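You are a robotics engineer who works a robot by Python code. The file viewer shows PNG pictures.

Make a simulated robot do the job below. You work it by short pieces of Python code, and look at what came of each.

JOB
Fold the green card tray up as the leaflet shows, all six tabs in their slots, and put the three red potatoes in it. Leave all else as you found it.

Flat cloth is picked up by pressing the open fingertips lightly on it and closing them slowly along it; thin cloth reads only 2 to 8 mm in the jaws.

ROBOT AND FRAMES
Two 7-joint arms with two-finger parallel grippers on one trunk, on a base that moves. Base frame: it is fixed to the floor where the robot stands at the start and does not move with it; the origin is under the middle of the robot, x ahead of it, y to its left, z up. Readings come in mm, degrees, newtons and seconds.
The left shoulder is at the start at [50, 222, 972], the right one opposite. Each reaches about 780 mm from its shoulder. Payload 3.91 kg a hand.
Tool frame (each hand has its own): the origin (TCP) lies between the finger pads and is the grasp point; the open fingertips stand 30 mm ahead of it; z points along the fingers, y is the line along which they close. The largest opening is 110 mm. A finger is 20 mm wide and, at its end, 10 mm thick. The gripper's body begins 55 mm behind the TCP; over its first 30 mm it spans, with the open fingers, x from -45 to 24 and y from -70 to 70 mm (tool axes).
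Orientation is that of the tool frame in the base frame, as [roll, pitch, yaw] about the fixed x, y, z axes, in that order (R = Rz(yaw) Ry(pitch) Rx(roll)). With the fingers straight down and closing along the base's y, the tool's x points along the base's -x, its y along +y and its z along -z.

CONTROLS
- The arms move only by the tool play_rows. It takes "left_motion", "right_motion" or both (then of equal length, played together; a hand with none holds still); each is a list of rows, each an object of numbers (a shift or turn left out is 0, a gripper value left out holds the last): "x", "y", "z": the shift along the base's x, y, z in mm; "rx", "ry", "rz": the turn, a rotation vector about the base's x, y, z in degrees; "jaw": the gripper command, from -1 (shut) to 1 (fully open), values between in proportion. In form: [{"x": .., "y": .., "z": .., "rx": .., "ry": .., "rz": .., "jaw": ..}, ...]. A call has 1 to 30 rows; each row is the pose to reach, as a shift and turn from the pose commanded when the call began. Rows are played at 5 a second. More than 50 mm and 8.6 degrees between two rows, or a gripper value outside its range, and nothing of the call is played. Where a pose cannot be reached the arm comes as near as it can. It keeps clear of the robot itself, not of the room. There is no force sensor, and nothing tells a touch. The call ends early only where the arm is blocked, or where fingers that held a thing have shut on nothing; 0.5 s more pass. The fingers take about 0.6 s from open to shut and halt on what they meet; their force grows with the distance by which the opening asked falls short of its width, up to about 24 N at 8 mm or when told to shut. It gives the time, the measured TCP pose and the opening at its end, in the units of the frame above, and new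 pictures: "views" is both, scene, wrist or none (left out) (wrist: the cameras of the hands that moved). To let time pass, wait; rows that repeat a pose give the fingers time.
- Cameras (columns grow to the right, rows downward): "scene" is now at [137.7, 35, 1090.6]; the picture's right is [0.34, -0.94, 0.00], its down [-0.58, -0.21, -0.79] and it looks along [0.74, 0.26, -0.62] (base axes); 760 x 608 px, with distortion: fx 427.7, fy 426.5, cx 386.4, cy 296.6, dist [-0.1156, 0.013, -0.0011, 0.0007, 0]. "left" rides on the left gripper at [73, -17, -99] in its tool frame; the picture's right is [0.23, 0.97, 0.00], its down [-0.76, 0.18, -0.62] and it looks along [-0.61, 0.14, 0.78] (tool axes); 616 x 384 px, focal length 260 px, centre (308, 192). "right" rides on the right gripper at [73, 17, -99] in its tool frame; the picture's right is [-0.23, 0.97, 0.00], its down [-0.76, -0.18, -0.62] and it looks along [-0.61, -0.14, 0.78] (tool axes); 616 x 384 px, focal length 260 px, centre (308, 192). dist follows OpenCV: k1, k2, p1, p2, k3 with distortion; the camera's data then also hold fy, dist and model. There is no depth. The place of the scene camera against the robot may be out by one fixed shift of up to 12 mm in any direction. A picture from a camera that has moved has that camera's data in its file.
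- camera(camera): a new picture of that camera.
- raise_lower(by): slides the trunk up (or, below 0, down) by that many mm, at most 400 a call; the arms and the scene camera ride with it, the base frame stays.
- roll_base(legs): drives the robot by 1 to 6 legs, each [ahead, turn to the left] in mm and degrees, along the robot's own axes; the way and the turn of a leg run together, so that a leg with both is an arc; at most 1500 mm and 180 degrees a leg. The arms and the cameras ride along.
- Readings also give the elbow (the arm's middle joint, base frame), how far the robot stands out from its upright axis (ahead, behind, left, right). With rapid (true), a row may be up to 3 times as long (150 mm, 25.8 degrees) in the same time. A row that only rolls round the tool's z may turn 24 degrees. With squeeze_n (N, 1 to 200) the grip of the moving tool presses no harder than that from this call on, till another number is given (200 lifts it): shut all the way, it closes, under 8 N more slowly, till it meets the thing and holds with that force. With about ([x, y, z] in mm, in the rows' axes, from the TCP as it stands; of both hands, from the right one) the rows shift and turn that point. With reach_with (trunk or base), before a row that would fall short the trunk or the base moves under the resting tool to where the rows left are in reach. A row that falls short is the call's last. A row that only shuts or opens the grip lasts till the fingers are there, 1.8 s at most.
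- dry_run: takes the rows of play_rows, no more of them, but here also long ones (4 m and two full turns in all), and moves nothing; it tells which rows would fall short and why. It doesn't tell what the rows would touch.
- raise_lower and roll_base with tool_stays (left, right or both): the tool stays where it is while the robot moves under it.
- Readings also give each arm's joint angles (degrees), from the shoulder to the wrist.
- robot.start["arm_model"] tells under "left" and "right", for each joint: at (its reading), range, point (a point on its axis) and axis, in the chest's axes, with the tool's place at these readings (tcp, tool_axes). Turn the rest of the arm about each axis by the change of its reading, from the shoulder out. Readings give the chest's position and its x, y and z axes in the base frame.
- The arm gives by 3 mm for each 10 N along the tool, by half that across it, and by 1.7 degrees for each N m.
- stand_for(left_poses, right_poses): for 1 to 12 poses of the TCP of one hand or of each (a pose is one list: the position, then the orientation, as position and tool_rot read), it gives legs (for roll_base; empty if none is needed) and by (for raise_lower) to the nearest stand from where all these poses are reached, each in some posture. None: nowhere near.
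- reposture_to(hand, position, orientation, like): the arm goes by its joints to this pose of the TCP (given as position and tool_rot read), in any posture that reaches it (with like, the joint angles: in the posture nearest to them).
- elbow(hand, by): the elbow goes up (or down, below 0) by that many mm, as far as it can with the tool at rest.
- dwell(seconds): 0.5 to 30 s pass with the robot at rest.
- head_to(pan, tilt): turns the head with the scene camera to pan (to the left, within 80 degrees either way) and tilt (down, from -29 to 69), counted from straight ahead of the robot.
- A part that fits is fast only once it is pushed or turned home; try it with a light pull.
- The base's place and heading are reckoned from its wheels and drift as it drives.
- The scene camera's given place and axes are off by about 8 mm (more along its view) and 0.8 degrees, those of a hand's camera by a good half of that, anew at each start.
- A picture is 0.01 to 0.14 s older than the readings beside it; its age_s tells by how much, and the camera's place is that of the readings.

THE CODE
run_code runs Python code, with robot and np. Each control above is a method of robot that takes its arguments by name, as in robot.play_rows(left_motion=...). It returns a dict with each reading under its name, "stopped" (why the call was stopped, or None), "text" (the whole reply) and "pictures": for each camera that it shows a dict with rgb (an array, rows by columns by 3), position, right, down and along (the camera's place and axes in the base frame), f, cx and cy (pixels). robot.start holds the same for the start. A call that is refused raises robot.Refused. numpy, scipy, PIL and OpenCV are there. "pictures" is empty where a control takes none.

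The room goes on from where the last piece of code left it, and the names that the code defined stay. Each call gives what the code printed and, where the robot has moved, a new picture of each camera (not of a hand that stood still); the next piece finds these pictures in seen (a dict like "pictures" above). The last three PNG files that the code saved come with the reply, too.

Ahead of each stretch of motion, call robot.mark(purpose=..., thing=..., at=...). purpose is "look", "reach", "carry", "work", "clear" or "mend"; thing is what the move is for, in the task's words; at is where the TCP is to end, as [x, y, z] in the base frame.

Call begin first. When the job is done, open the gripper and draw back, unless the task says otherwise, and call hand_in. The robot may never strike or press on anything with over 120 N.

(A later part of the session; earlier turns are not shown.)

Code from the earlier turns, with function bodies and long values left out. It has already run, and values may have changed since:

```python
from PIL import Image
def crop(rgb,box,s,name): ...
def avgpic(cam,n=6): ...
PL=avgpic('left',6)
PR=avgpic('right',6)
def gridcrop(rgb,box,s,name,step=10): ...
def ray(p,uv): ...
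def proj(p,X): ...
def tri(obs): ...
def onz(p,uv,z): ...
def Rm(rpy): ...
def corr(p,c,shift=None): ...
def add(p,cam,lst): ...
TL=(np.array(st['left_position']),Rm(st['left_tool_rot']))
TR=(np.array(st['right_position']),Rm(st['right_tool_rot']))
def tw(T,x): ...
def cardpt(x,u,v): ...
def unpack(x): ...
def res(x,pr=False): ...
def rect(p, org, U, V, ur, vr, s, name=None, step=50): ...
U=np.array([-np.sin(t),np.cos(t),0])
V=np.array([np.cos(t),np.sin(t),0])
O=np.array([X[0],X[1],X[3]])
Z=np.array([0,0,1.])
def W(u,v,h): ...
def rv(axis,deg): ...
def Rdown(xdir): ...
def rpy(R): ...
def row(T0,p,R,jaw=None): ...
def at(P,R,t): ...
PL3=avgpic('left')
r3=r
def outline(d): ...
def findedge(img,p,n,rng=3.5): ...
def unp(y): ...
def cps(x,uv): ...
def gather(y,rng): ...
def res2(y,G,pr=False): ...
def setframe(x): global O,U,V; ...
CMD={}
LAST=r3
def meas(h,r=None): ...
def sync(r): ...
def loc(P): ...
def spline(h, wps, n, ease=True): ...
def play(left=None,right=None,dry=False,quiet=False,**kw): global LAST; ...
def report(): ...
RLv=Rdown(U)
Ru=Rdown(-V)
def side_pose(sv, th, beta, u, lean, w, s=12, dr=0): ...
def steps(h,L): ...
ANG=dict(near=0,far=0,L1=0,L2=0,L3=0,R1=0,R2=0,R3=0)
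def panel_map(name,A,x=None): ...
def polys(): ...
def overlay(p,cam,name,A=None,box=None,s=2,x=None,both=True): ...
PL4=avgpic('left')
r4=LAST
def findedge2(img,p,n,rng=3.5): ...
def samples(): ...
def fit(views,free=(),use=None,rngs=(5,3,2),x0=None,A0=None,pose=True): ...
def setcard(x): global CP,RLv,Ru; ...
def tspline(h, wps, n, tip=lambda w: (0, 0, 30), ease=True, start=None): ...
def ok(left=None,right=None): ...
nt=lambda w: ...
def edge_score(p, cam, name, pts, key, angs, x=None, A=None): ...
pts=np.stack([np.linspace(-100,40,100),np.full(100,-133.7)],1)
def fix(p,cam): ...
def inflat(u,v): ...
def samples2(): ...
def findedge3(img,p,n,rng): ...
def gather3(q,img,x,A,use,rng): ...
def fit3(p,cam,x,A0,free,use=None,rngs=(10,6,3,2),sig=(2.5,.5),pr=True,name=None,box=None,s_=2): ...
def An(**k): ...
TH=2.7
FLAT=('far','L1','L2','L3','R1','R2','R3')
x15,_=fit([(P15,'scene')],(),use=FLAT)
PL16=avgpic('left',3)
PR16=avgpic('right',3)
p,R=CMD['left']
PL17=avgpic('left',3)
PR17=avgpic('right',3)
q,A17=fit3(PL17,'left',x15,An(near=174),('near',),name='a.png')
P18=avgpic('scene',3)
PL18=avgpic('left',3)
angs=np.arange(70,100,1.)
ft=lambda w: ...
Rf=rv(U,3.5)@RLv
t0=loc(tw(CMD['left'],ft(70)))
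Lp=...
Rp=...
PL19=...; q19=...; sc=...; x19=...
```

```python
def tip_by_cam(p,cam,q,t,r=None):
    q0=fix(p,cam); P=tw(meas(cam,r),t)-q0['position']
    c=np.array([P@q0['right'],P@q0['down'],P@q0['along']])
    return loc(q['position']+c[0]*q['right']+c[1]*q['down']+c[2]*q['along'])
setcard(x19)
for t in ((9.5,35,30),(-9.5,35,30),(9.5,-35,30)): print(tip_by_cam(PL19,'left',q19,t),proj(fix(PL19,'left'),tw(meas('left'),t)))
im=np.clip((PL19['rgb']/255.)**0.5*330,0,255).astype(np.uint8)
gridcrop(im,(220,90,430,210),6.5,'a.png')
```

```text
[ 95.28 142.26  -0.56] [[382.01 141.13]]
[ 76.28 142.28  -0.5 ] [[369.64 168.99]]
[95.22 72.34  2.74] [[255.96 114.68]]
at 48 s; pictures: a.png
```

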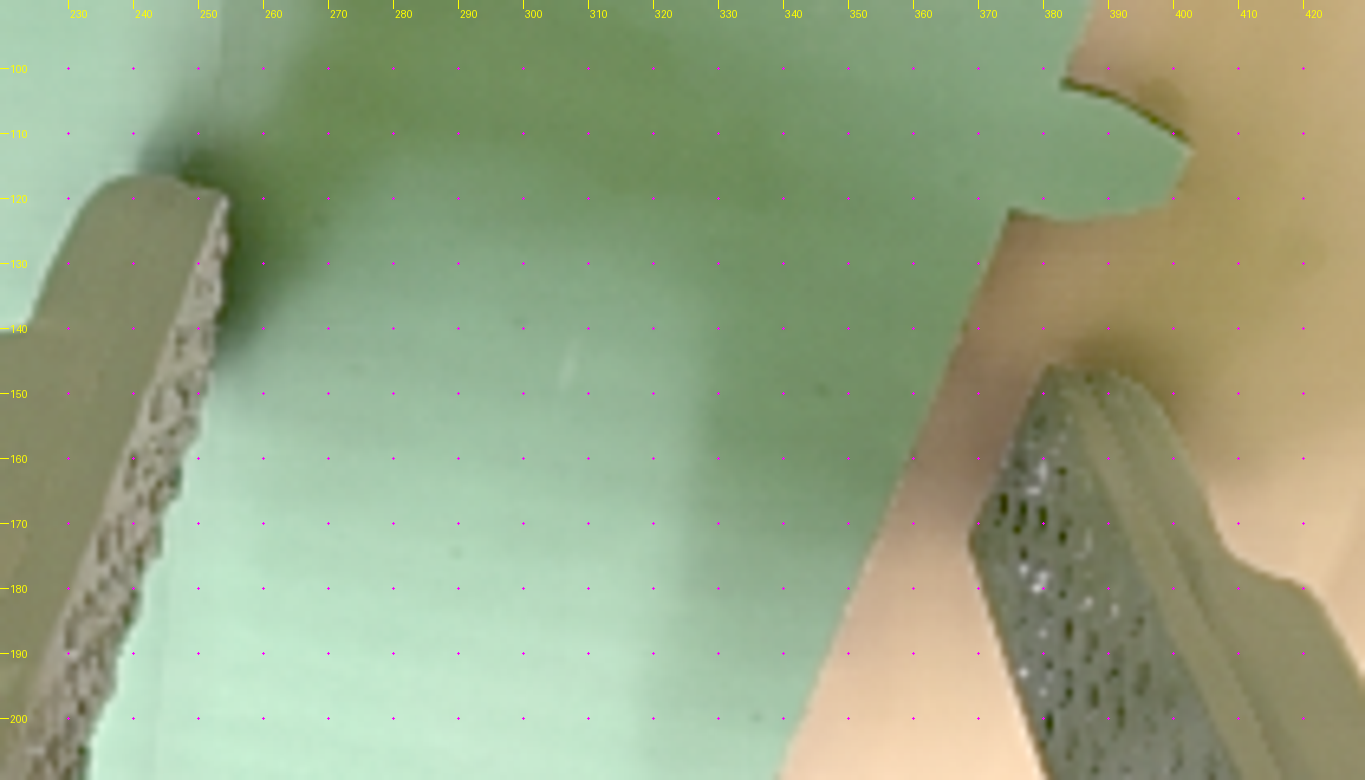

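```python
rr=robot.camera(camera='left'); print(rr['text']); print(LAST['text'])
p=rr['pictures']['left']; print(p['position'],PL19['position'])
for nm,pp,r_ in (('start',PL,robot.start),('r3',PL3,r3),('r4',PL4,r4),('now',PL19,LAST)):
    T=meas('left',r_); print(nm,T[1].T@(pp['position']-T[0]),T[1].T@pp['along'])
```

```text
taken
time: 47.5
left_position: [794.3, 119.2, 792.1]
left_tool_rot: [-176.7, -0.1, 70.9]
left_width: 69.5
left_joint angles: [79.3, 11.5, -100.6, 47.3, 91.9, -76.6, -72.7]
left_elbow: [571.9, 262.8, 1065.5]
right_position: [625.6, 38.2, 793.8]
right_tool_rot: [-180.0, 0.1, 161.1]
right_width: 82.9
right_joint angles: [74.0, 7.0, -97.1, 86.3, -105.6, 80.3, -79.3]
right_elbow: [566.3, -237.9, 1035.0]
left joints allow a turn about the tool's z of: [90.0, -240.0]
right joints allow a turn about the tool's z of: [280.0, -90.0]
trunk travel left (down, up): [-363.0, 119.0]
robot x, y, heading: [230.7, 2.6, 0.2]
stands out: [628.0, 293.0, 330.0, 295.0]
chest position: [230.1, 0.7, 1120.6]
chest axes: [[1.0, 0.0011, 0.0015], [-0.0011, 1.0, 0.0005], [-0.0015, -0.0005, 1.0]]
head pan, tilt: [12.0, 54.9]
[805.4 192.3 891.5] [805.4 192.3 891.5]
start [ 75.17 -17.9  -98.27] [-0.61  0.14  0.78]
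r3 [ 74.9  -16.97 -97.47] [-0.61  0.14  0.78]
r4 [ 73.35 -18.08 -97.95] [-0.61  0.14  0.78]
now [ 72.88 -19.12 -98.34] [-0.61  0.14  0.78]
at 48 s; pictures: none, as the robot has not moved
```

```python
def camT(q): return q['position'],np.stack([q['right'],q['down'],q['along']],1)
CIT={}
for cam,pp,T in (('left',PL,TL),('right',PR,TR)):
    c,B=camT(fix(pp,cam)); CIT[cam]=(T[1].T@(c-T[0]),T[1].T@B); print(CIT[cam][0])
def tool_by_cam(q,cam):
    c,B=camT(q); R=B@CIT[cam][1].T; return c-R@CIT[cam][0],R
T=tool_by_cam(q19,'left')
for t in ((9.5,35,30),(-9.5,35,30),(9.5,-35,30)): print(loc(tw(T,t)),proj(q19,tw(T,t)))
print(loc(onz(q19,(381,145.5),O[2]-TH)),loc(onz(q19,(368.5,172.3),O[2]-TH)))
q,_=fit3(PL16,'left',x15,An(near=171.9),()); T=tool_by_cam(q,'left'); print(loc(tw(T,(9.5,-35.3,30))),loc(tw(T,(-9.5,-35.3,30))))
PR19=avgpic('right',3); q,_=fit3(PR19,'right',x19,An(near=90.5),('near',)); T=tool_by_cam(q,'right'); print(loc(tw(T,(0,-42,30))),loc(tw(T,(0,42,30))))
q,_=fit3(PR16,'right',x15,An(near=171.9),()); T=tool_by_cam(q,'right'); print(loc(tw(T,(0,-45,30))),loc(tw(T,(0,45,30))))
```

```text
[  69.16  -19.   -100.59]
[ 71.69  19.64 -98.62]
[ 92.97 141.57  -0.23] [[379.34 144.75]]
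[ 73.97 141.61  -0.16] [[367.3  172.17]]
[92.82 71.64  2.84] [[254.15 118.75]]
[ 91.63 143.57  -2.7 ] [ 72.55 143.29  -2.7 ]
left {} sd [] cam [-0.41 -1.53 -3.01 -0.49  0.37  0.27] n {'base': 17, 'near': 10, 'far': 48, 'L1': 8} med 0.11 cost 0.182
[ 82.82 -20.47   6.96] [ 64.12 -20.42  10.33]
right {'near': 90.6} sd [0.1] cam [-0.6   1.29 -2.04  0.3  -0.03  0.07] n {'base': 42, 'near': 49, 'far': 10, 'L1': 7, 'R1': 18, 'R2': 7, 'R3': 23} med 0.11 cost 0.251
[-87.35 -23.72   1.59] [ -3.35 -23.94   1.68]
right {} sd [] cam [ 0.42  1.88 -1.43  0.14 -0.05  0.04] n {'base': 29, 'near': 2, 'far': 13, 'L1': 2, 'R1': 5, 'R2': 18, 'R3': 21} med 0.2 cost 0.187
[-86.4   25.38   1.52] [ 3.6  25.04  1.65]
at 48 s; pictures: none, as the robot has not moved
```

```python
CMD['left']=(CMD['left'][0]+1.5*U+0.8*V+3.0*Z,CMD['left'][1])
Rf=rv(U,4.3)@RLv
def far_tip(th,r_,R,w=70,n=-1.35,u=83.5):
    t=np.radians(th); P=W(u,70+r_*np.cos(t)-n*np.sin(t),-TH/2+r_*np.sin(t)+n*np.cos(t)); return (*at(P,R,ft(w)),w)
Lp=[far_tip(0,70,Rf,n=-2.5),far_tip(0,66,Rf,n=-3),far_tip(0,62.5,Rf,n=-3),far_tip(0,60,Rf,n=-2.5),far_tip(0,60,Rf,n=-1.35)]+[far_tip(t,60.2,Rf) for t in (2,6,11,16,19)]
robot.mark(purpose="work",thing="fold the far long side of the green card tray up",at=[float(v) for v in Lp[-1][0]])
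r=play(Lp)
P20=avgpic('scene',3); PL20=avgpic('left',3)
ENDS=('L1','L2','L3','R1','R2','R3')
x20,_=fit([(P20,'scene')],(),use=ENDS)
q20,A20=fit3(PL20,'left',x20,An(far=17),('far',),name='a.png')
print(loc(tw(tool_by_cam(q20,'left'),ft(70))))
```

```text
left tcp(u,v,h) [82.83 93.16 44.67] err [-0.67 -1.55 -4.85] rot [-0.2  -0.   -0.22] w 69.3 q [81.0, 15.5, -100.1, 55.4, 91.5, -78.7, -68.9] elb [570.7, 283.5, 1071.1]
right tcp(u,v,h) [-45.5  -23.87  28.77] err [0.7  1.02 7.77] rot [0.   0.1  0.59] w 82.8 q [74.0, 6.9, -97.1, 86.3, -105.5, 80.3, -79.8] elb [566.3, -237.9, 1035.0]
t 49.8 chest [230.3, 1.0, 1120.6]
pose [662.45  76.7  -18.19 763.13] d(u,v,yaw) [ 0.86 -1.58] 0.79 {} sd [0.06 0.08 0.02] n {'L1': 26, 'L2': 19, 'L3': 49, 'R1': 26, 'R2': 20, 'R3': 49} med 0.12
left {'far': 0.3} sd [0.78] cam [-1.28 -3.34 -3.86 -0.57  0.37  0.28] n {'base': 28, 'near': 8, 'far': 53, 'L1': 5} med 0.14 cost 0.159
[ 83.55 126.03  14.43]
at 50 s; pictures: scene, left, a.png
```

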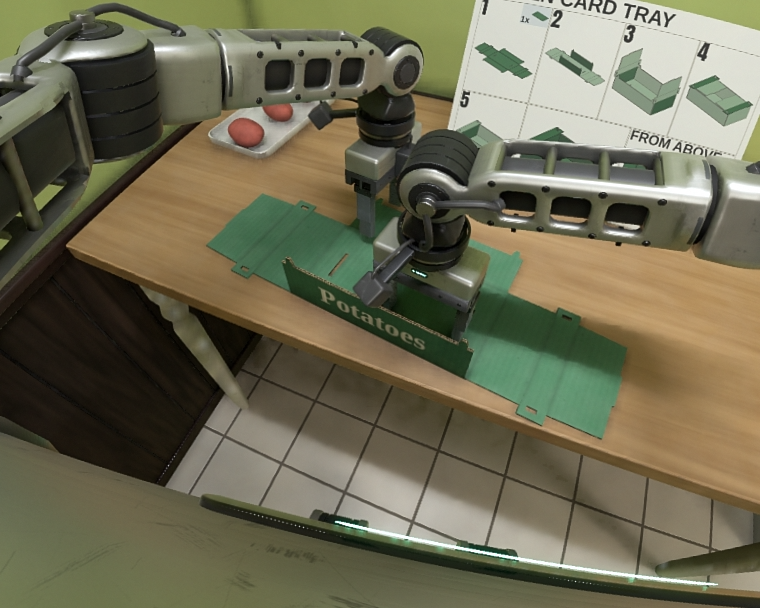

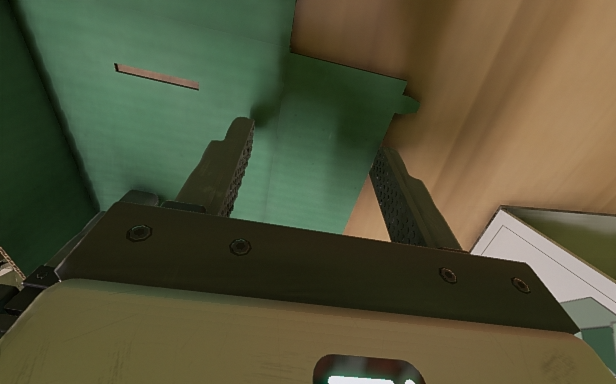

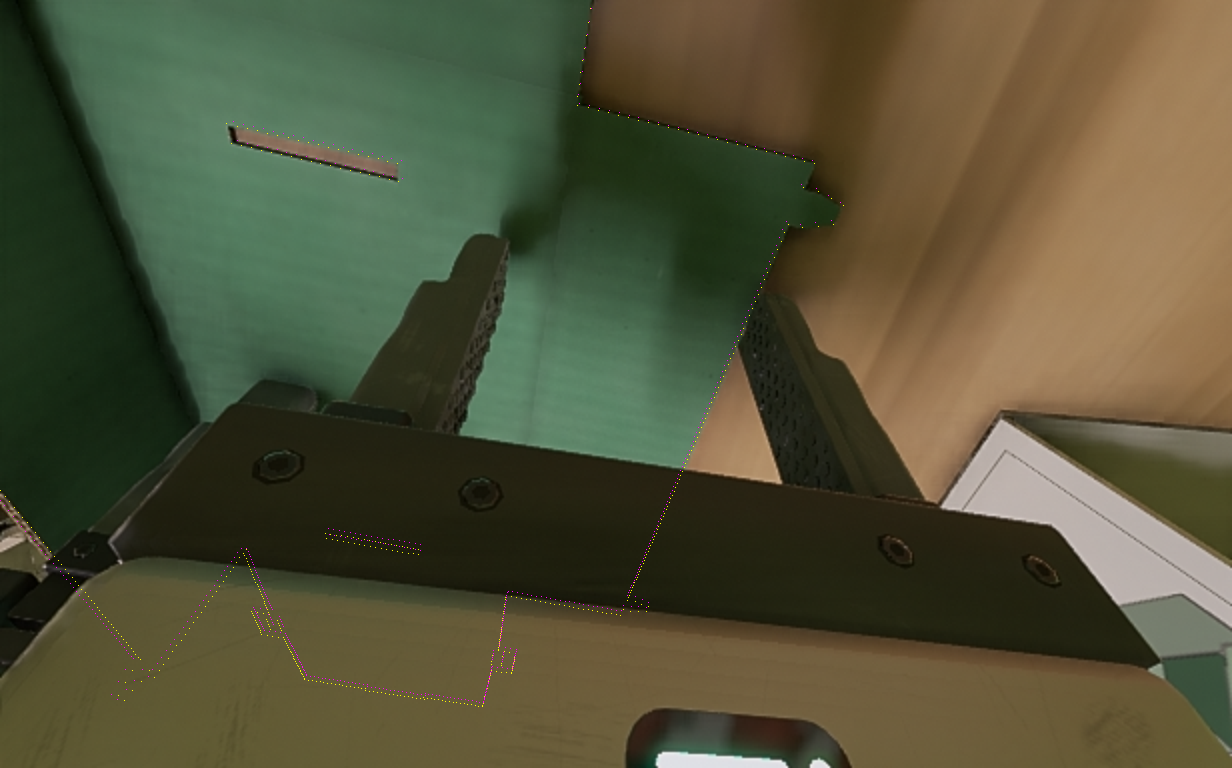

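```python
setcard(x20)
CMD['left']=(CMD['left'][0]-0.4*U-1.0*V-3.5*Z,CMD['left'][1])
Rf=rv(U,5)@RLv; uf=-22
t0=loc(tw(CMD['left'],ft(70)))
Lp=tspline('left',[(0.7,W(uf,140,6),Rf,50),(1,W(uf,139,-TH-0.6),Rf,50)],9,ft)
Lp+=[far_tip(0,r_,Rf,50,n,uf) for r_,n in ((65,-2),(61,-2),(57.5,-2),(56.7,-1.6))]+[far_tip(t,56.7,Rf,50,-1.35,uf) for t in (2,6,10,12)]
pc,Rc=CMD['right']
Rp=spline('right',[(0.5,pc-Z*3,Rc,84),(1,pc-Z*3,Rc,84)],len(Lp))
if ok(Lp,Rp):
    robot.mark(purpose="mend",thing="far long side: catch its edge again and lift it",at=[float(v) for v in Lp[-1][0]])
    r=play(Lp[:13],Rp[:13])
    PL21=avgpic('left',3);P21=avgpic('scene',3)
    x21,_=fit([(P21,'scene')],(),use=ENDS)
    q21,A21=fit3(PL21,'left',x21,An(far=0),(),name='a.png',rngs=(5,3,2))
    print(loc(tw(tool_by_cam(q21,'left'),ft(LAST['left_width']))),loc(tw(meas('left'),ft(LAST['left_width']))))
    gridcrop(np.clip((PL21['rgb']/255.)**0.5*330,0,255).astype(np.uint8),(220,90,430,210),6.5,'b.png')
```

```text
left tcp(u,v,h) [-23.22 109.36  30.17] err [-1.22  4.95  1.05] rot [-1.1   0.    0.09] w 51.8 q [78.6, 1.2, -100.4, 48.2, 90.5, -78.1, -60.4] elb [571.5, 208.8, 1056.2]
right tcp(u,v,h) [-45.99 -23.05  28.77] err [ 0.75  0.91 10.77] rot [-0.    0.1   0.59] w 82.8 q [73.9, 6.8, -97.1, 86.2, -105.5, 80.3, -79.8] elb [568.8, -234.6, 1036.8]
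t 52.7 chest [230.5, 0.4, 1120.9]
pose [662.36  76.8  -18.18 763.13] d(u,v,yaw) [ 0.07 -0.12] 0.01 {} sd [0.06 0.08 0.02] n {'L1': 26, 'L2': 19, 'L3': 49, 'R1': 26, 'R2': 20, 'R3': 49} med 0.11
left {} sd [] cam [ 0.27 -3.65 -3.56 -0.56  0.23 -0.16] n {'base': 9, 'near': 12, 'far': 40} med 0.24 cost 0.272
[-21.16 132.89  -1.17] [-23.18 133.16  -1.53]
at 53 s; pictures: scene, left, a.png, b.png
```

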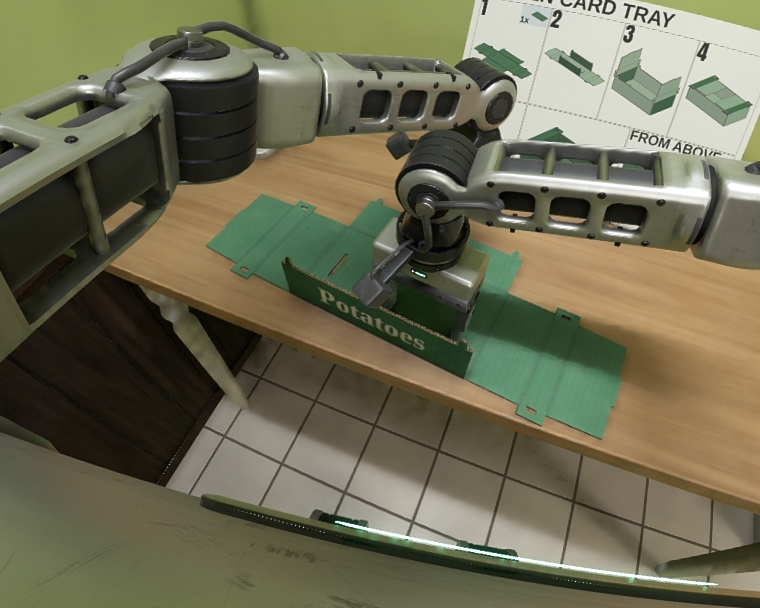

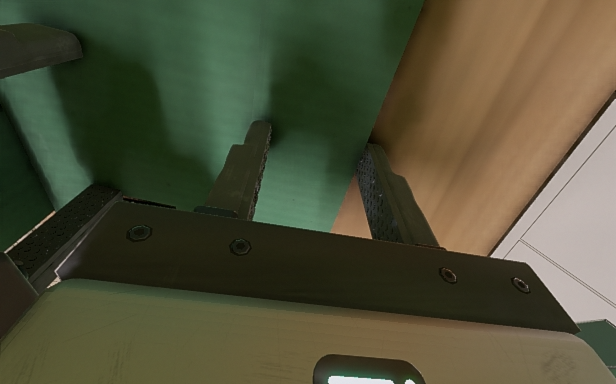

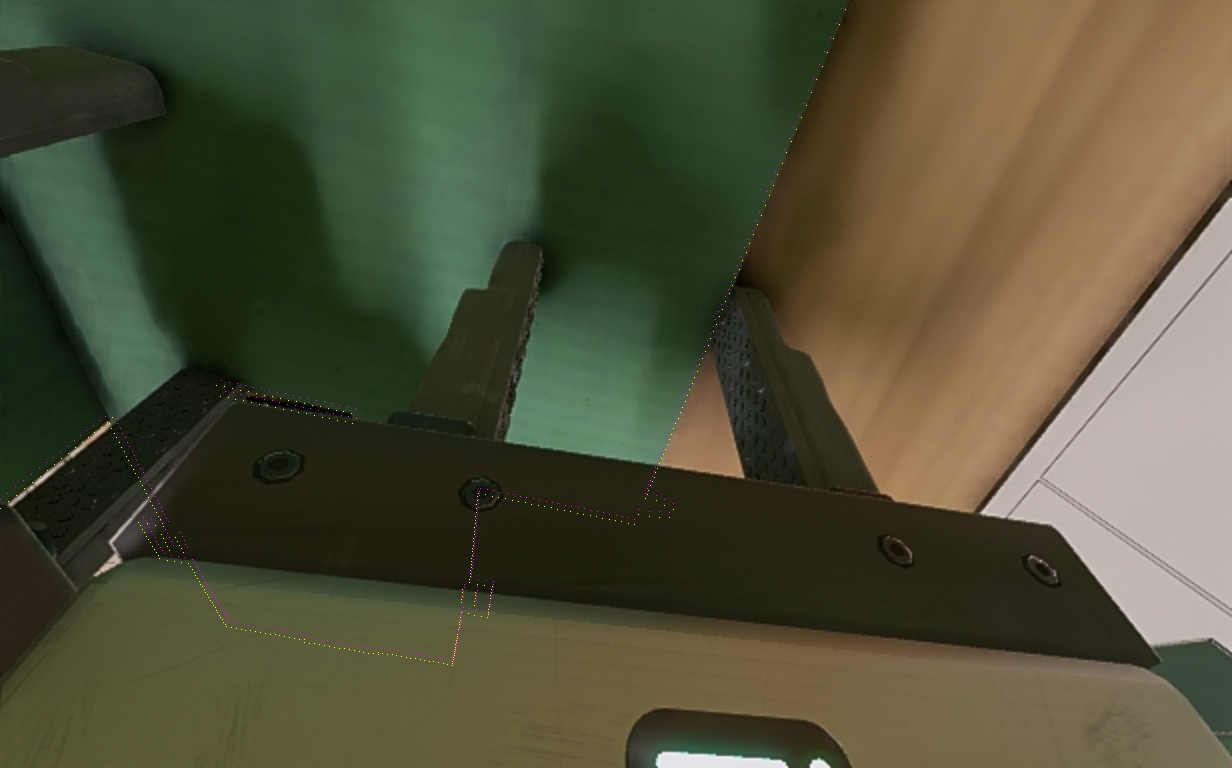

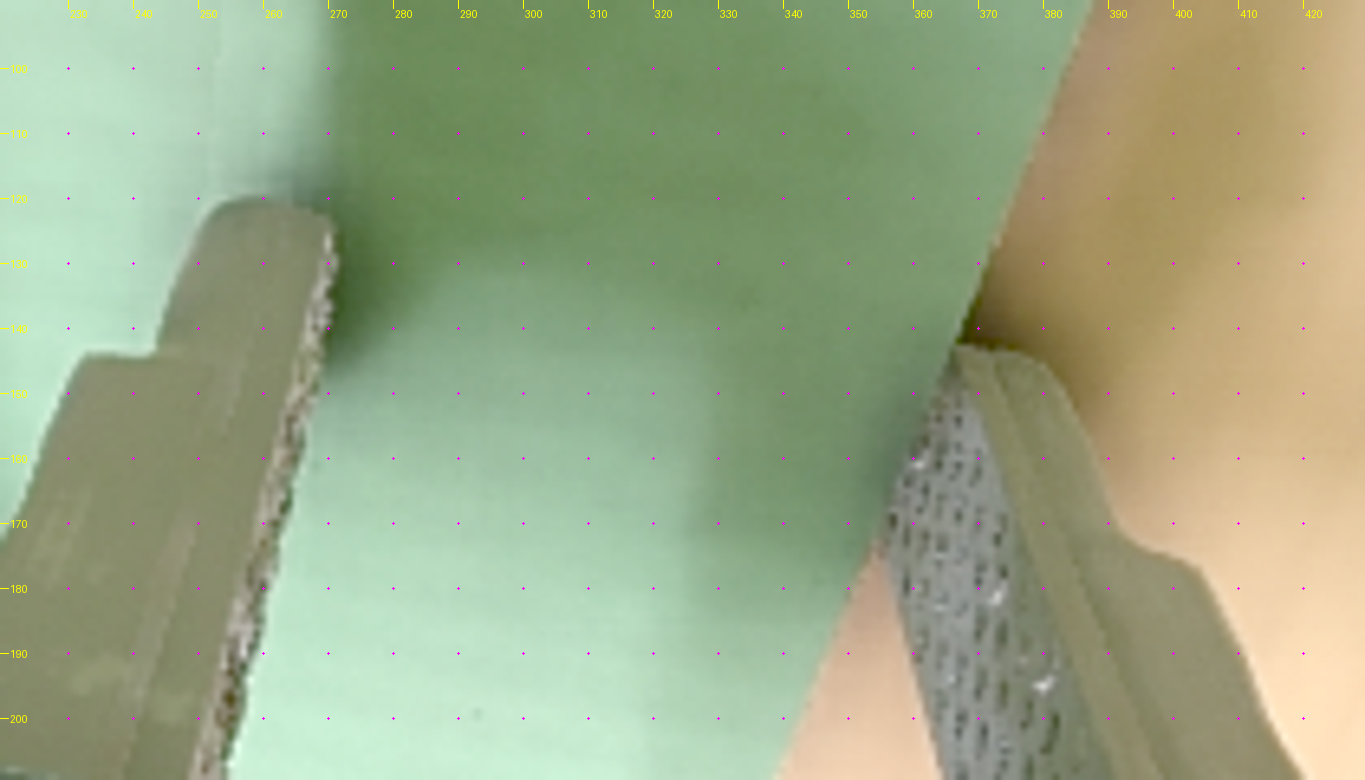

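```python
robot.mark(purpose="work",thing="fold the far long side of the green card tray up",at=[float(v) for v in Lp[-1][0]])
r=play(Lp[13:])
PL22=avgpic('left',3);P22=avgpic('scene',3)
x22,A22=fit([(P22,'scene')],('far',),use=FLAT,A0=An(far=8),rngs=(7,5,3,2))
print(loc(tw(meas('left'),ft(LAST['left_width']))))
gridcrop(np.clip((PL22['rgb']/255.)**0.5*330,0,255).astype(np.uint8),(220,90,430,210),6.5,'b.png')
```

```text
left tcp(u,v,h) [-21.97 107.06  40.67] err [ 0.03  3.61 -0.52] rot [-1.    0.1   0.09] w 51.7 q [79.7, 2.2, -99.8, 50.3, 90.6, -79.2, -59.4] elb [576.2, 215.8, 1066.1]
right tcp(u,v,h) [-45.38 -23.77  30.77] err [ 1.35  0.18 12.77] rot [ 0.   -0.    0.79] w 82.8 q [73.9, 6.7, -97.2, 86.2, -105.5, 80.3, -80.0] elb [568.8, -234.6, 1036.8]
t 53.9 chest [230.0, 2.1, 1121.7]
pose [661.73  77.6  -17.9  763.13] d(u,v,yaw) [ 0.64 -0.97] 0.29 {'far': 10.3} sd [0.07 0.07 0.02 0.2 ] n {'far': 54, 'L1': 26, 'L2': 19, 'L3': 49, 'R1': 26, 'R2': 20, 'R3': 49} med 0.18
[-21.88 130.75   8.94]
at 54 s; pictures: scene, left, b.png
```

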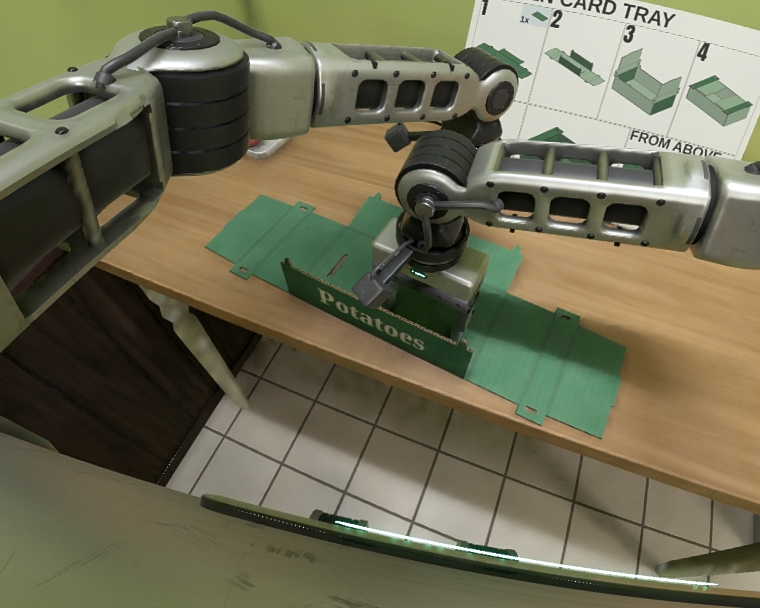

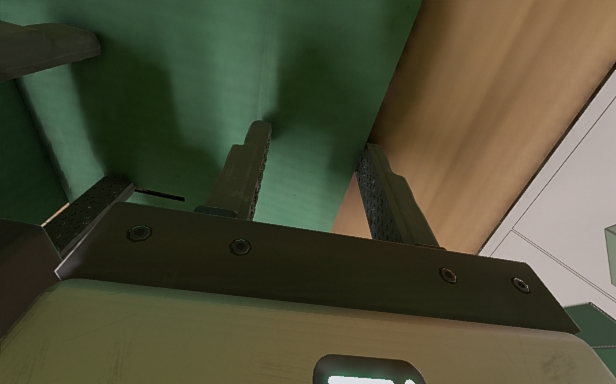

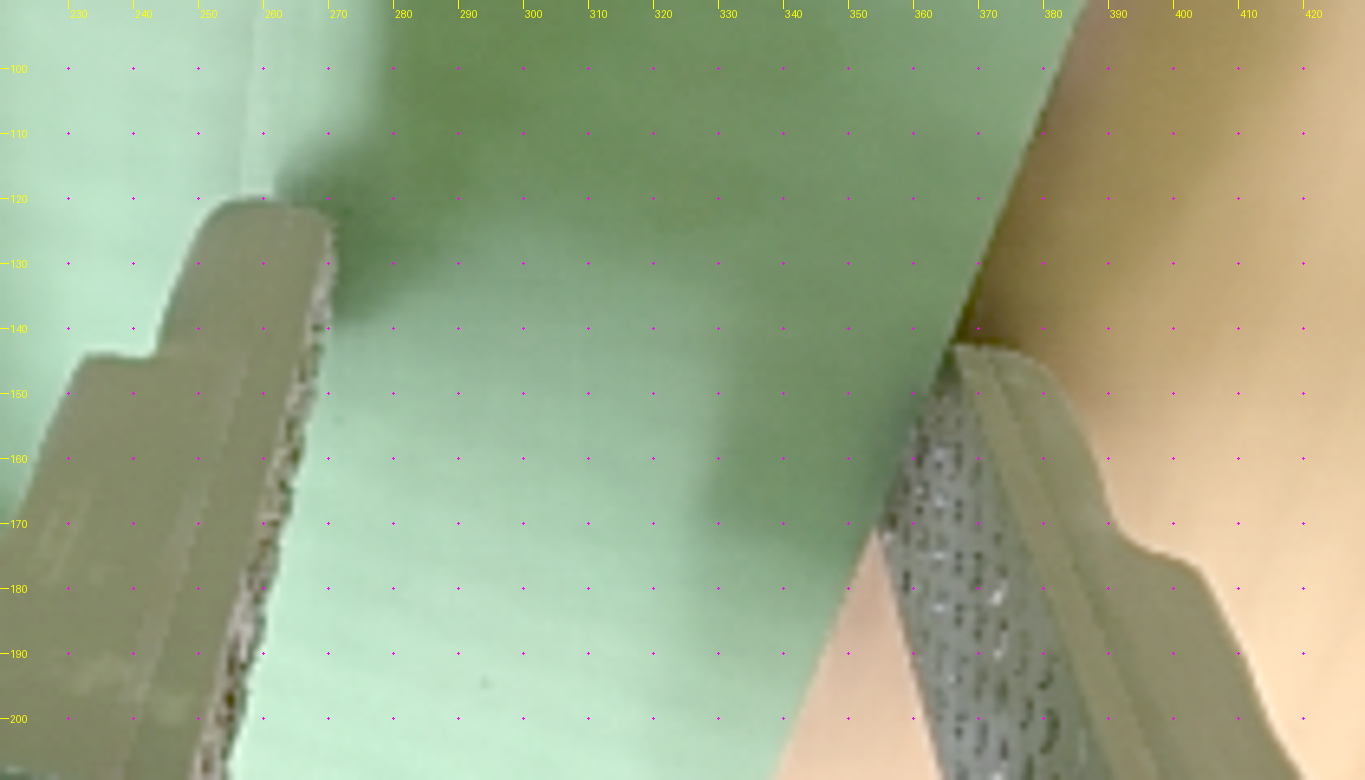

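```python
Lp=[far_tip(t,56.2,rv(U,5+10*(t-12)/48)@RLv,50,-1.35,uf) for t in (15,21,29,38,47,54,59,60)]
if ok(Lp):
    r=play(Lp)
    PL23=avgpic('left',3);P23=avgpic('scene',3)
    x23,A23=fit([(P23,'scene')],('far',),use=FLAT,A0=An(far=56),rngs=(7,5,3,2),x0=x22)
    print(loc(tw(meas('left'),ft(LAST['left_width']))))
    gridcrop(np.clip((PL23['rgb']/255.)**0.5*330,0,255).astype(np.uint8),(220,90,430,210),6.5,'b.png')
```

```text
left tcp(u,v,h) [-23.51  83.15  82.77] err [-1.51  0.26  0.67] rot [-0.1  -0.   -0.01] w 49.4 q [82.5, 1.1, -97.0, 48.3, 96.4, -92.8, -60.9] elb [576.4, 206.1, 1078.9]
right tcp(u,v,h) [-45.42 -23.87  30.77] err [ 1.32  0.09 12.77] rot [-0.1  -0.    0.69] w 82.8 q [73.9, 6.7, -97.2, 86.1, -105.5, 80.2, -80.0] elb [568.8, -234.6, 1036.8]
t 55.9 chest [229.8, -0.3, 1121.1]
pose [661.71  77.62 -17.9  763.13] d(u,v,yaw) [ 0.65 -0.99] 0.29 {'far': -0.3} sd [0.07 0.07 0.02 0.16] n {'far': 54, 'L1': 26, 'L2': 19, 'L3': 49, 'R1': 26, 'R2': 20, 'R3': 49} med 0.17
[-23.52  99.3   47.42]
at 56 s; pictures: scene, left, b.png
```

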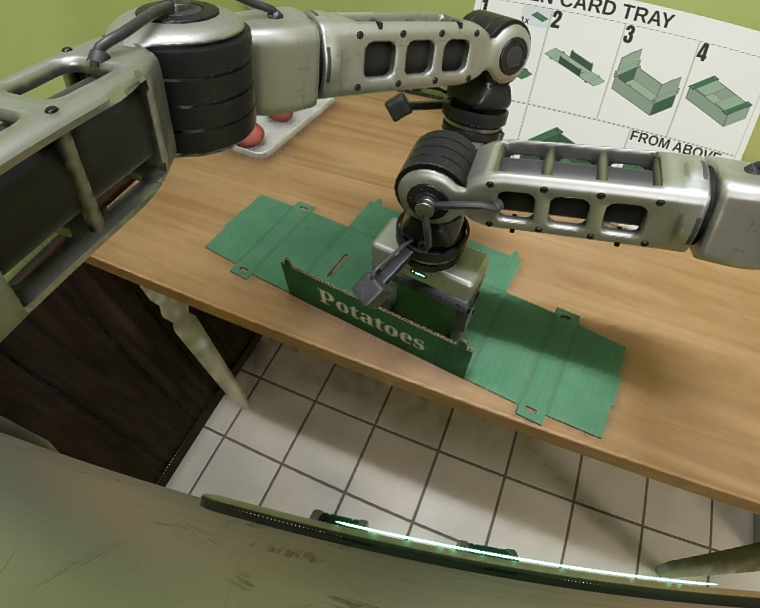

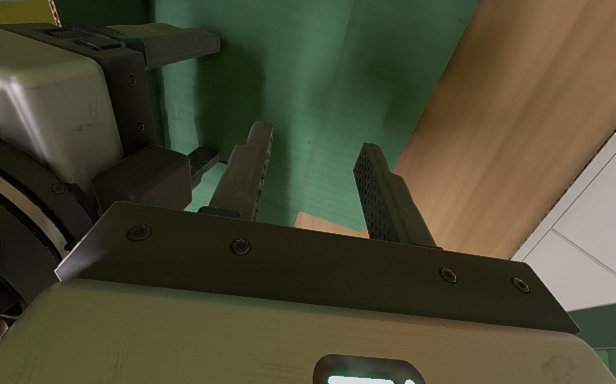

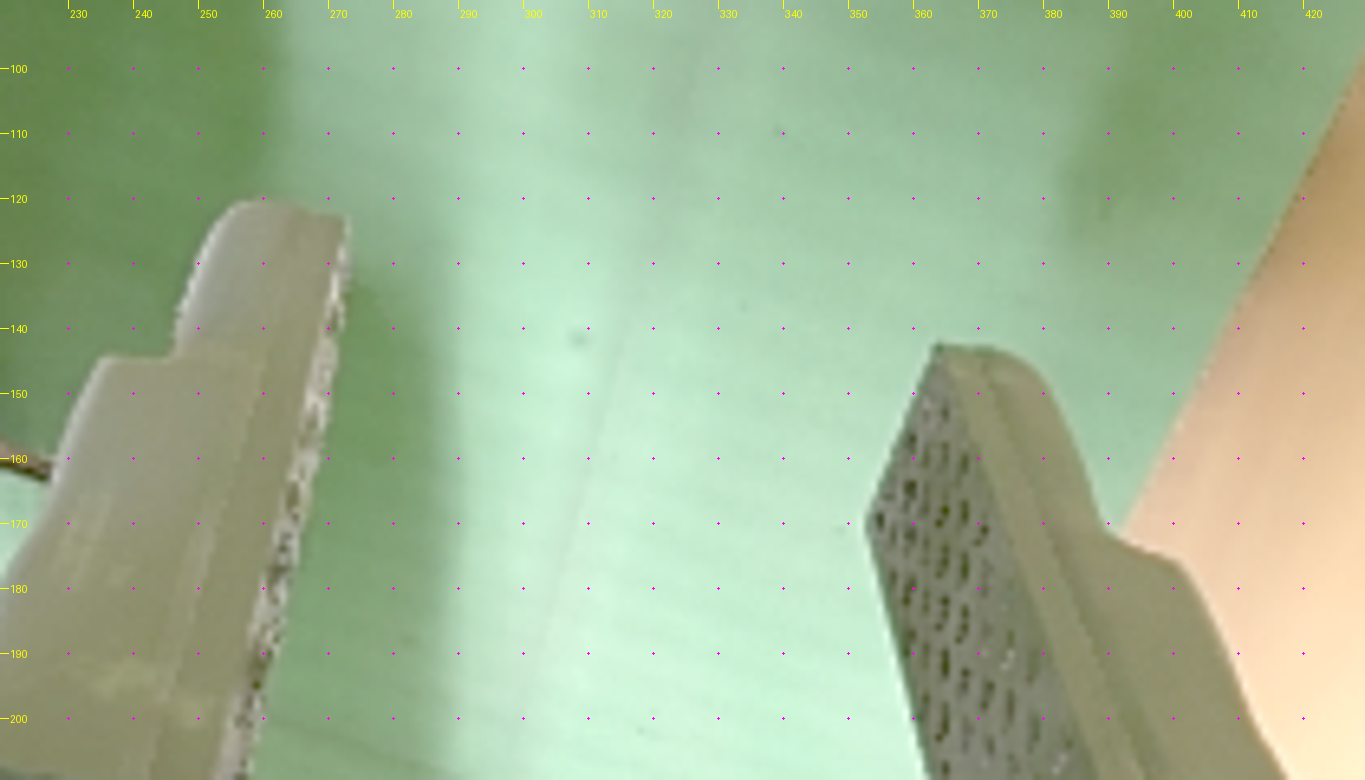

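```python
setcard(x23)
Rs=rv(V,60)@Ru
t0=loc(tw(CMD['right'],nt(84)))
Rp=tspline('right',[(0.12,W(t0[0]-2,t0[1],10),Ru,84),(0.42,W(-175,10,45),rv(V,30)@Ru,80),(0.75,W(-160,125,22),Rs,80),(0.92,W(-137,131,7.5),Rs,80),(1,W(-137,131,7.5),Rs,80)],24,nt)
Lp=tspline('left',[(0.3,W(25,62,85),rv(U,8)@RLv,40),(0.72,W(5,-69.5,82),RLv,30),(1,W(5,-69.5,34),RLv,30)],24)
print(steps('left',Lp),steps('right',Rp))
for a,b in list(zip(Lp,Rp))[::2]: print(loc(a[0]),loc(tw(b,(0,70,-55))),loc(tw(b,(0,0,-190))))
if ok(Lp,Rp):
    robot.mark(purpose="mend",thing="green card tray: take its near side, right finger beside the far side",at=[float(v) for v in Lp[-1][0]])
    r=play(Lp,Rp)
    P24=avgpic('scene',3); PR24=avgpic('right',3)
    x24,_=fit([(P24,'scene')],(),use=FLAT)
    q24,_=fit3(PR24,'right',x24,ANG,(),name='a.png',rngs=(6,4,2)); print(loc(tw(tool_by_cam(q24,'right'),nt(80))),loc(tw(meas('right'),nt(80))))
```

```text
(np.float64(19.323378572235043), np.float64(1.2945897610200252)) (np.float64(23.275627950216155), np.float64(5.536111410657486))
[-20.54  83.29  83.8 ] [ 22.44 -22.46  77.72] [-47.55 -23.42 212.72]
[-4.99 79.86 94.34] [ 20.51 -23.98  95.77] [-49.53 -23.98 230.75]
[ 14.28  74.04 107.39] [ -5.46 -19.99 117.33] [-85.88 -20.   246.39]
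[ 24.89  66.92 114.62] [-56.51 -10.46 145.5 ] [-157.53  -10.47  259.17]
[ 23.31  50.24 114.73] [-106.36    2.42  167.38] [-226.98    2.42  259.98]
[ 18.62  17.4  114.51] [-131.     19.14  176.41] [-264.49   19.14  249.24]
[ 12.76 -20.77 114.  ] [-151.98   51.93  177.62] [-295.98   51.92  226.49]
[  7.61 -53.3  113.22] [-170.34   90.15  172.14] [-320.35   90.14  197.08]
[  5.05 -69.22 112.17] [-179.45  118.87  163.51] [-331.24  118.87  172.7 ]
[  5.  -69.5 103.6] [-173.44  127.3   155.74] [-325.35  127.3   162.61]
[  5.   -69.5   83.71] [-158.96  130.48  147.09] [-310.88  130.48  153.97]
[  5.  -69.5  66.8] [-155.61  131.    145.26] [-307.53  131.    152.14]
left tcp(u,v,h) [  3.25 -69.26  63.07] err [-1.75  0.24 -0.93] rot [ 0.1 -0.2 -0.1] w 30.2 q [84.6, 34.4, -104.3, 113.7, 78.8, -76.0, -26.9] elb [536.4, 375.2, 1091.0]
right tcp(u,v,h) [-143.05  132.06   57.17] err [-0.07  1.06  0.02] rot [ 0.2 -0.2  0.2] w 80.1 q [51.0, 44.2, -70.6, 84.5, -62.3, 36.8, -156.4] elb [463.0, -415.2, 982.4]
t 61.6 chest [231.1, 1.7, 1118.6]
pose [661.71  77.43 -17.91 763.13] d(u,v,yaw) [-0.18  0.06] -0.01 {} sd [0.07 0.07 0.02] n {'far': 49, 'L1': 13, 'L2': 10, 'L3': 39, 'R1': 26, 'R2': 20, 'R3': 49} med 0.12
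right {} sd [] cam [ 1.7   1.7  -2.84  0.1  -0.07  0.18] n {'far': 101, 'R1': 18, 'R2': 12} med 0.1 cost 0.142
[-137.36  130.62    9.34] [-137.25  131.87    7.5 ]
at 62 s; pictures: scene, right, left, a.png
```

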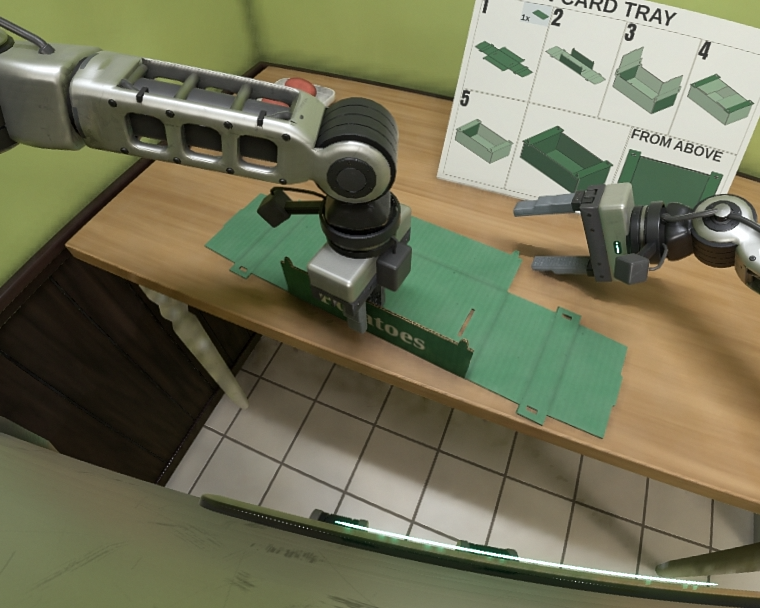

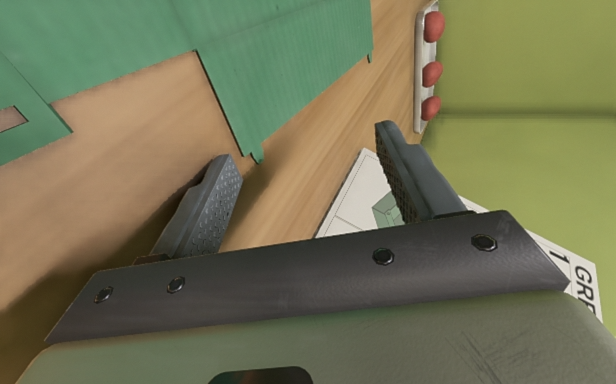

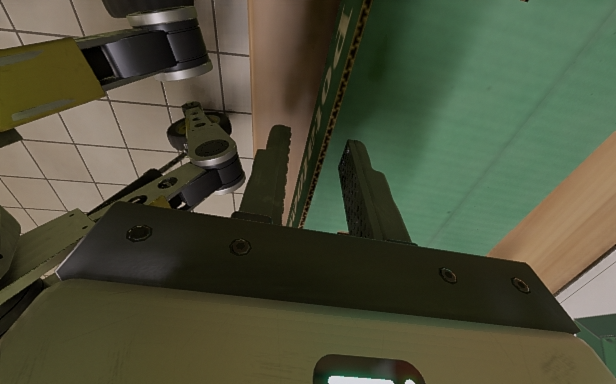

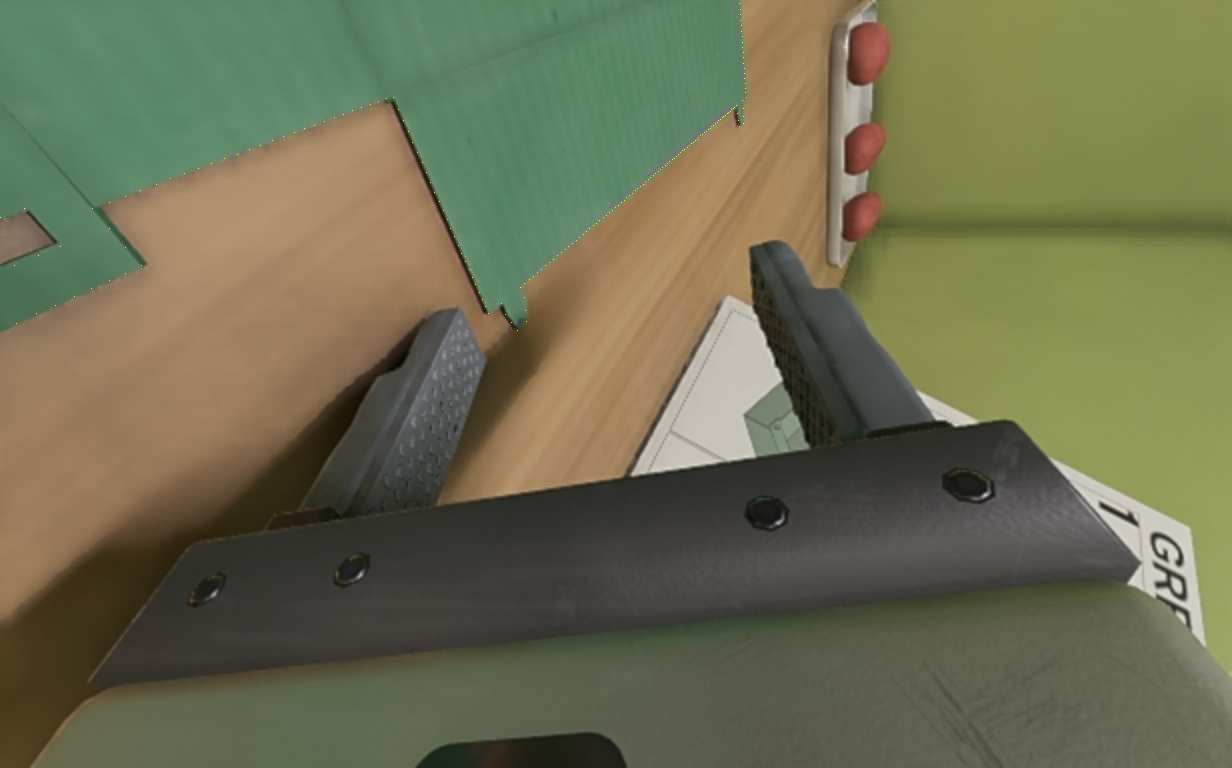

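```python
def rot_about(T,P,axis,deg): Rr=rv(axis,deg); return (P+Rr@(T[0]-P),Rr@T[1])
TG=CMD['left']; HN=W(0,-70,-TH/2)
Lp=[(*TG,0)]+[(*rot_about(TG,HN,U,-a),0) for a in (1.5,5,10,14.5,17,18)]
robot.mark(purpose="work",thing="green card tray: tip its far edge up off the table",at=[float(v) for v in Lp[-1][0]])
r=play(Lp)
P25=avgpic('scene',3); PR25=avgpic('right',3)
q=dict(q24); q['rgb']=PR25['rgb']
from PIL import ImageDraw
im=Image.fromarray(PR25['rgb']).resize((1232,768),Image.BICUBIC); d=ImageDraw.Draw(im)
for a in range(0,20,2):
    P=rot_about((W(-122.5,133.7,-1),np.eye(3)),HN,U,-a)[0]; x_,y_=(proj(q,P)[0]+.5)*2; d.ellipse([x_-2,y_-2,x_+2,y_+2],fill='yellow'); d.text((x_,y_+4),str(a),fill='yellow')
im.save('a.png')
```

```text
left tcp(u,v,h) [  3.46 -89.08  60.37] err [-1.54  0.63 -0.59] rot [ 0.1 -0.1  0. ] w 2.1 q [83.1, 40.9, -109.6, 129.8, 51.8, -71.1, -10.2] elb [515.1, 403.7, 1083.2]
right tcp(u,v,h) [-143.08  131.97   57.07] err [-0.1   0.97 -0.08] rot [ 0.2 -0.2  0.2] w 80.1 q [50.8, 44.1, -70.5, 84.4, -62.2, 36.7, -156.6] elb [463.0, -415.2, 982.4]
t 63.6 chest [231.7, 1.5, 1120.8]
at 64 s; pictures: scene, left, a.png
```

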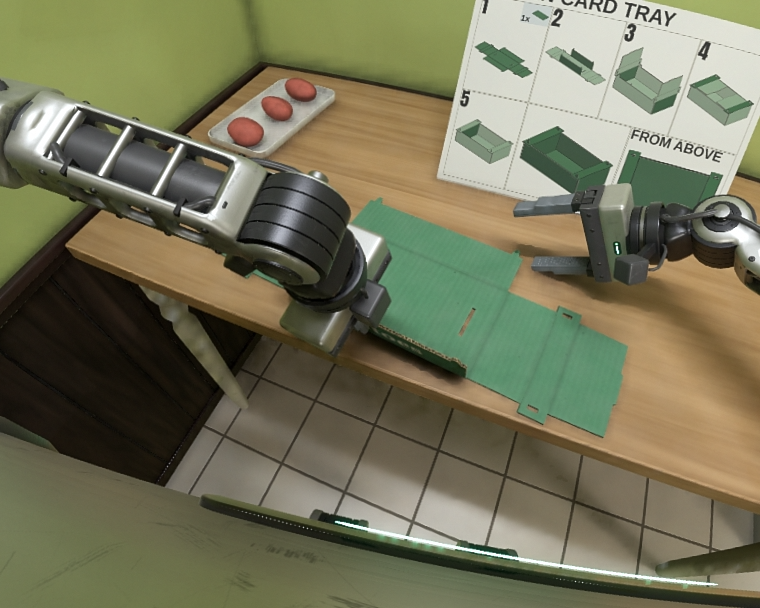

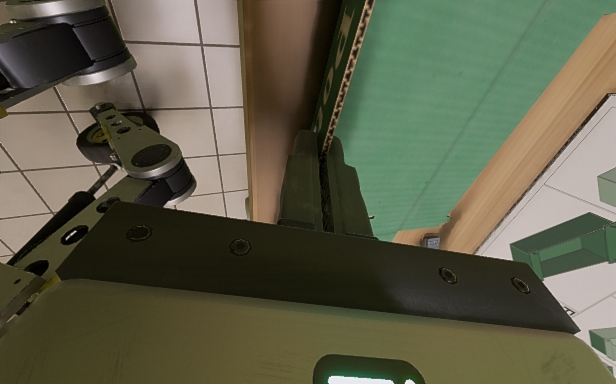

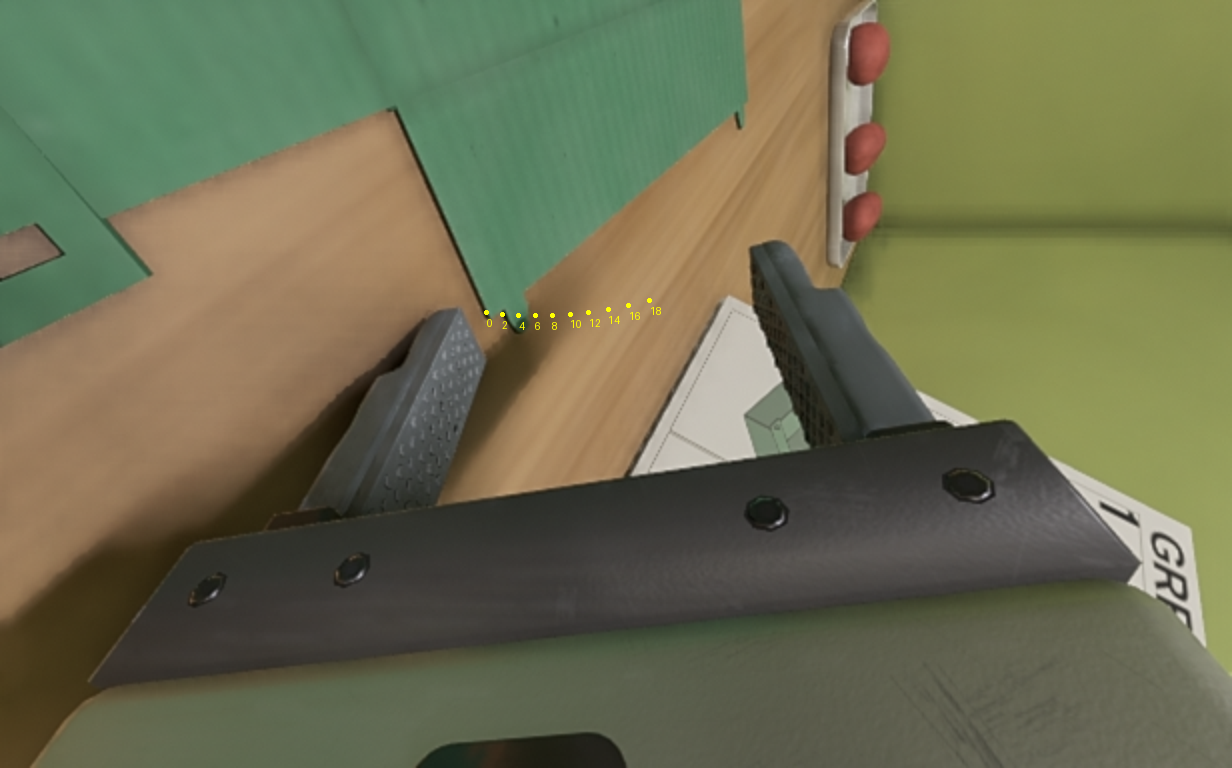

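```python
Lp=[(*rot_about(TG,HN,U,-a),0) for a in (20,24,29,33,35)]
if ok(Lp):
    r=play(Lp)
def showlift():
    global P25,PR25
    P25=avgpic('scene',3); PR25=avgpic('right',3)
    im=Image.fromarray(PR25['rgb']).resize((1232,768),Image.BICUBIC); d=ImageDraw.Draw(im)
    for a in range(0,20,2):
        for v_ in (133.7,70):
            P=rot_about((W(-122.5,v_,-1),np.eye(3)),HN,U,-a)[0]; x_,y_=(proj(q24,P)[0]+.5)*2; d.ellipse([x_-2,y_-2,x_+2,y_+2],fill='yellow'); d.text((x_,y_+4),str(a),fill='yellow')
    im.save('a.png')
showlift()
```

```text
left tcp(u,v,h) [   3.81 -105.9    53.47] err [-1.19  1.17  1.  ] rot [ 0.2 -0.1  0.1] w 2.1 q [74.5, 45.6, -114.9, 138.9, 18.9, -74.1, 1.8] elb [491.2, 423.2, 1052.8]
right tcp(u,v,h) [-143.05  132.06   57.07] err [-0.07  1.06 -0.08] rot [ 0.2 -0.2  0.1] w 80.1 q [50.8, 44.1, -70.5, 84.4, -62.2, 36.8, -156.6] elb [463.0, -415.2, 982.4]
t 65.0 chest [231.7, 1.5, 1120.8]
at 65 s; pictures: scene, left, a.png
```

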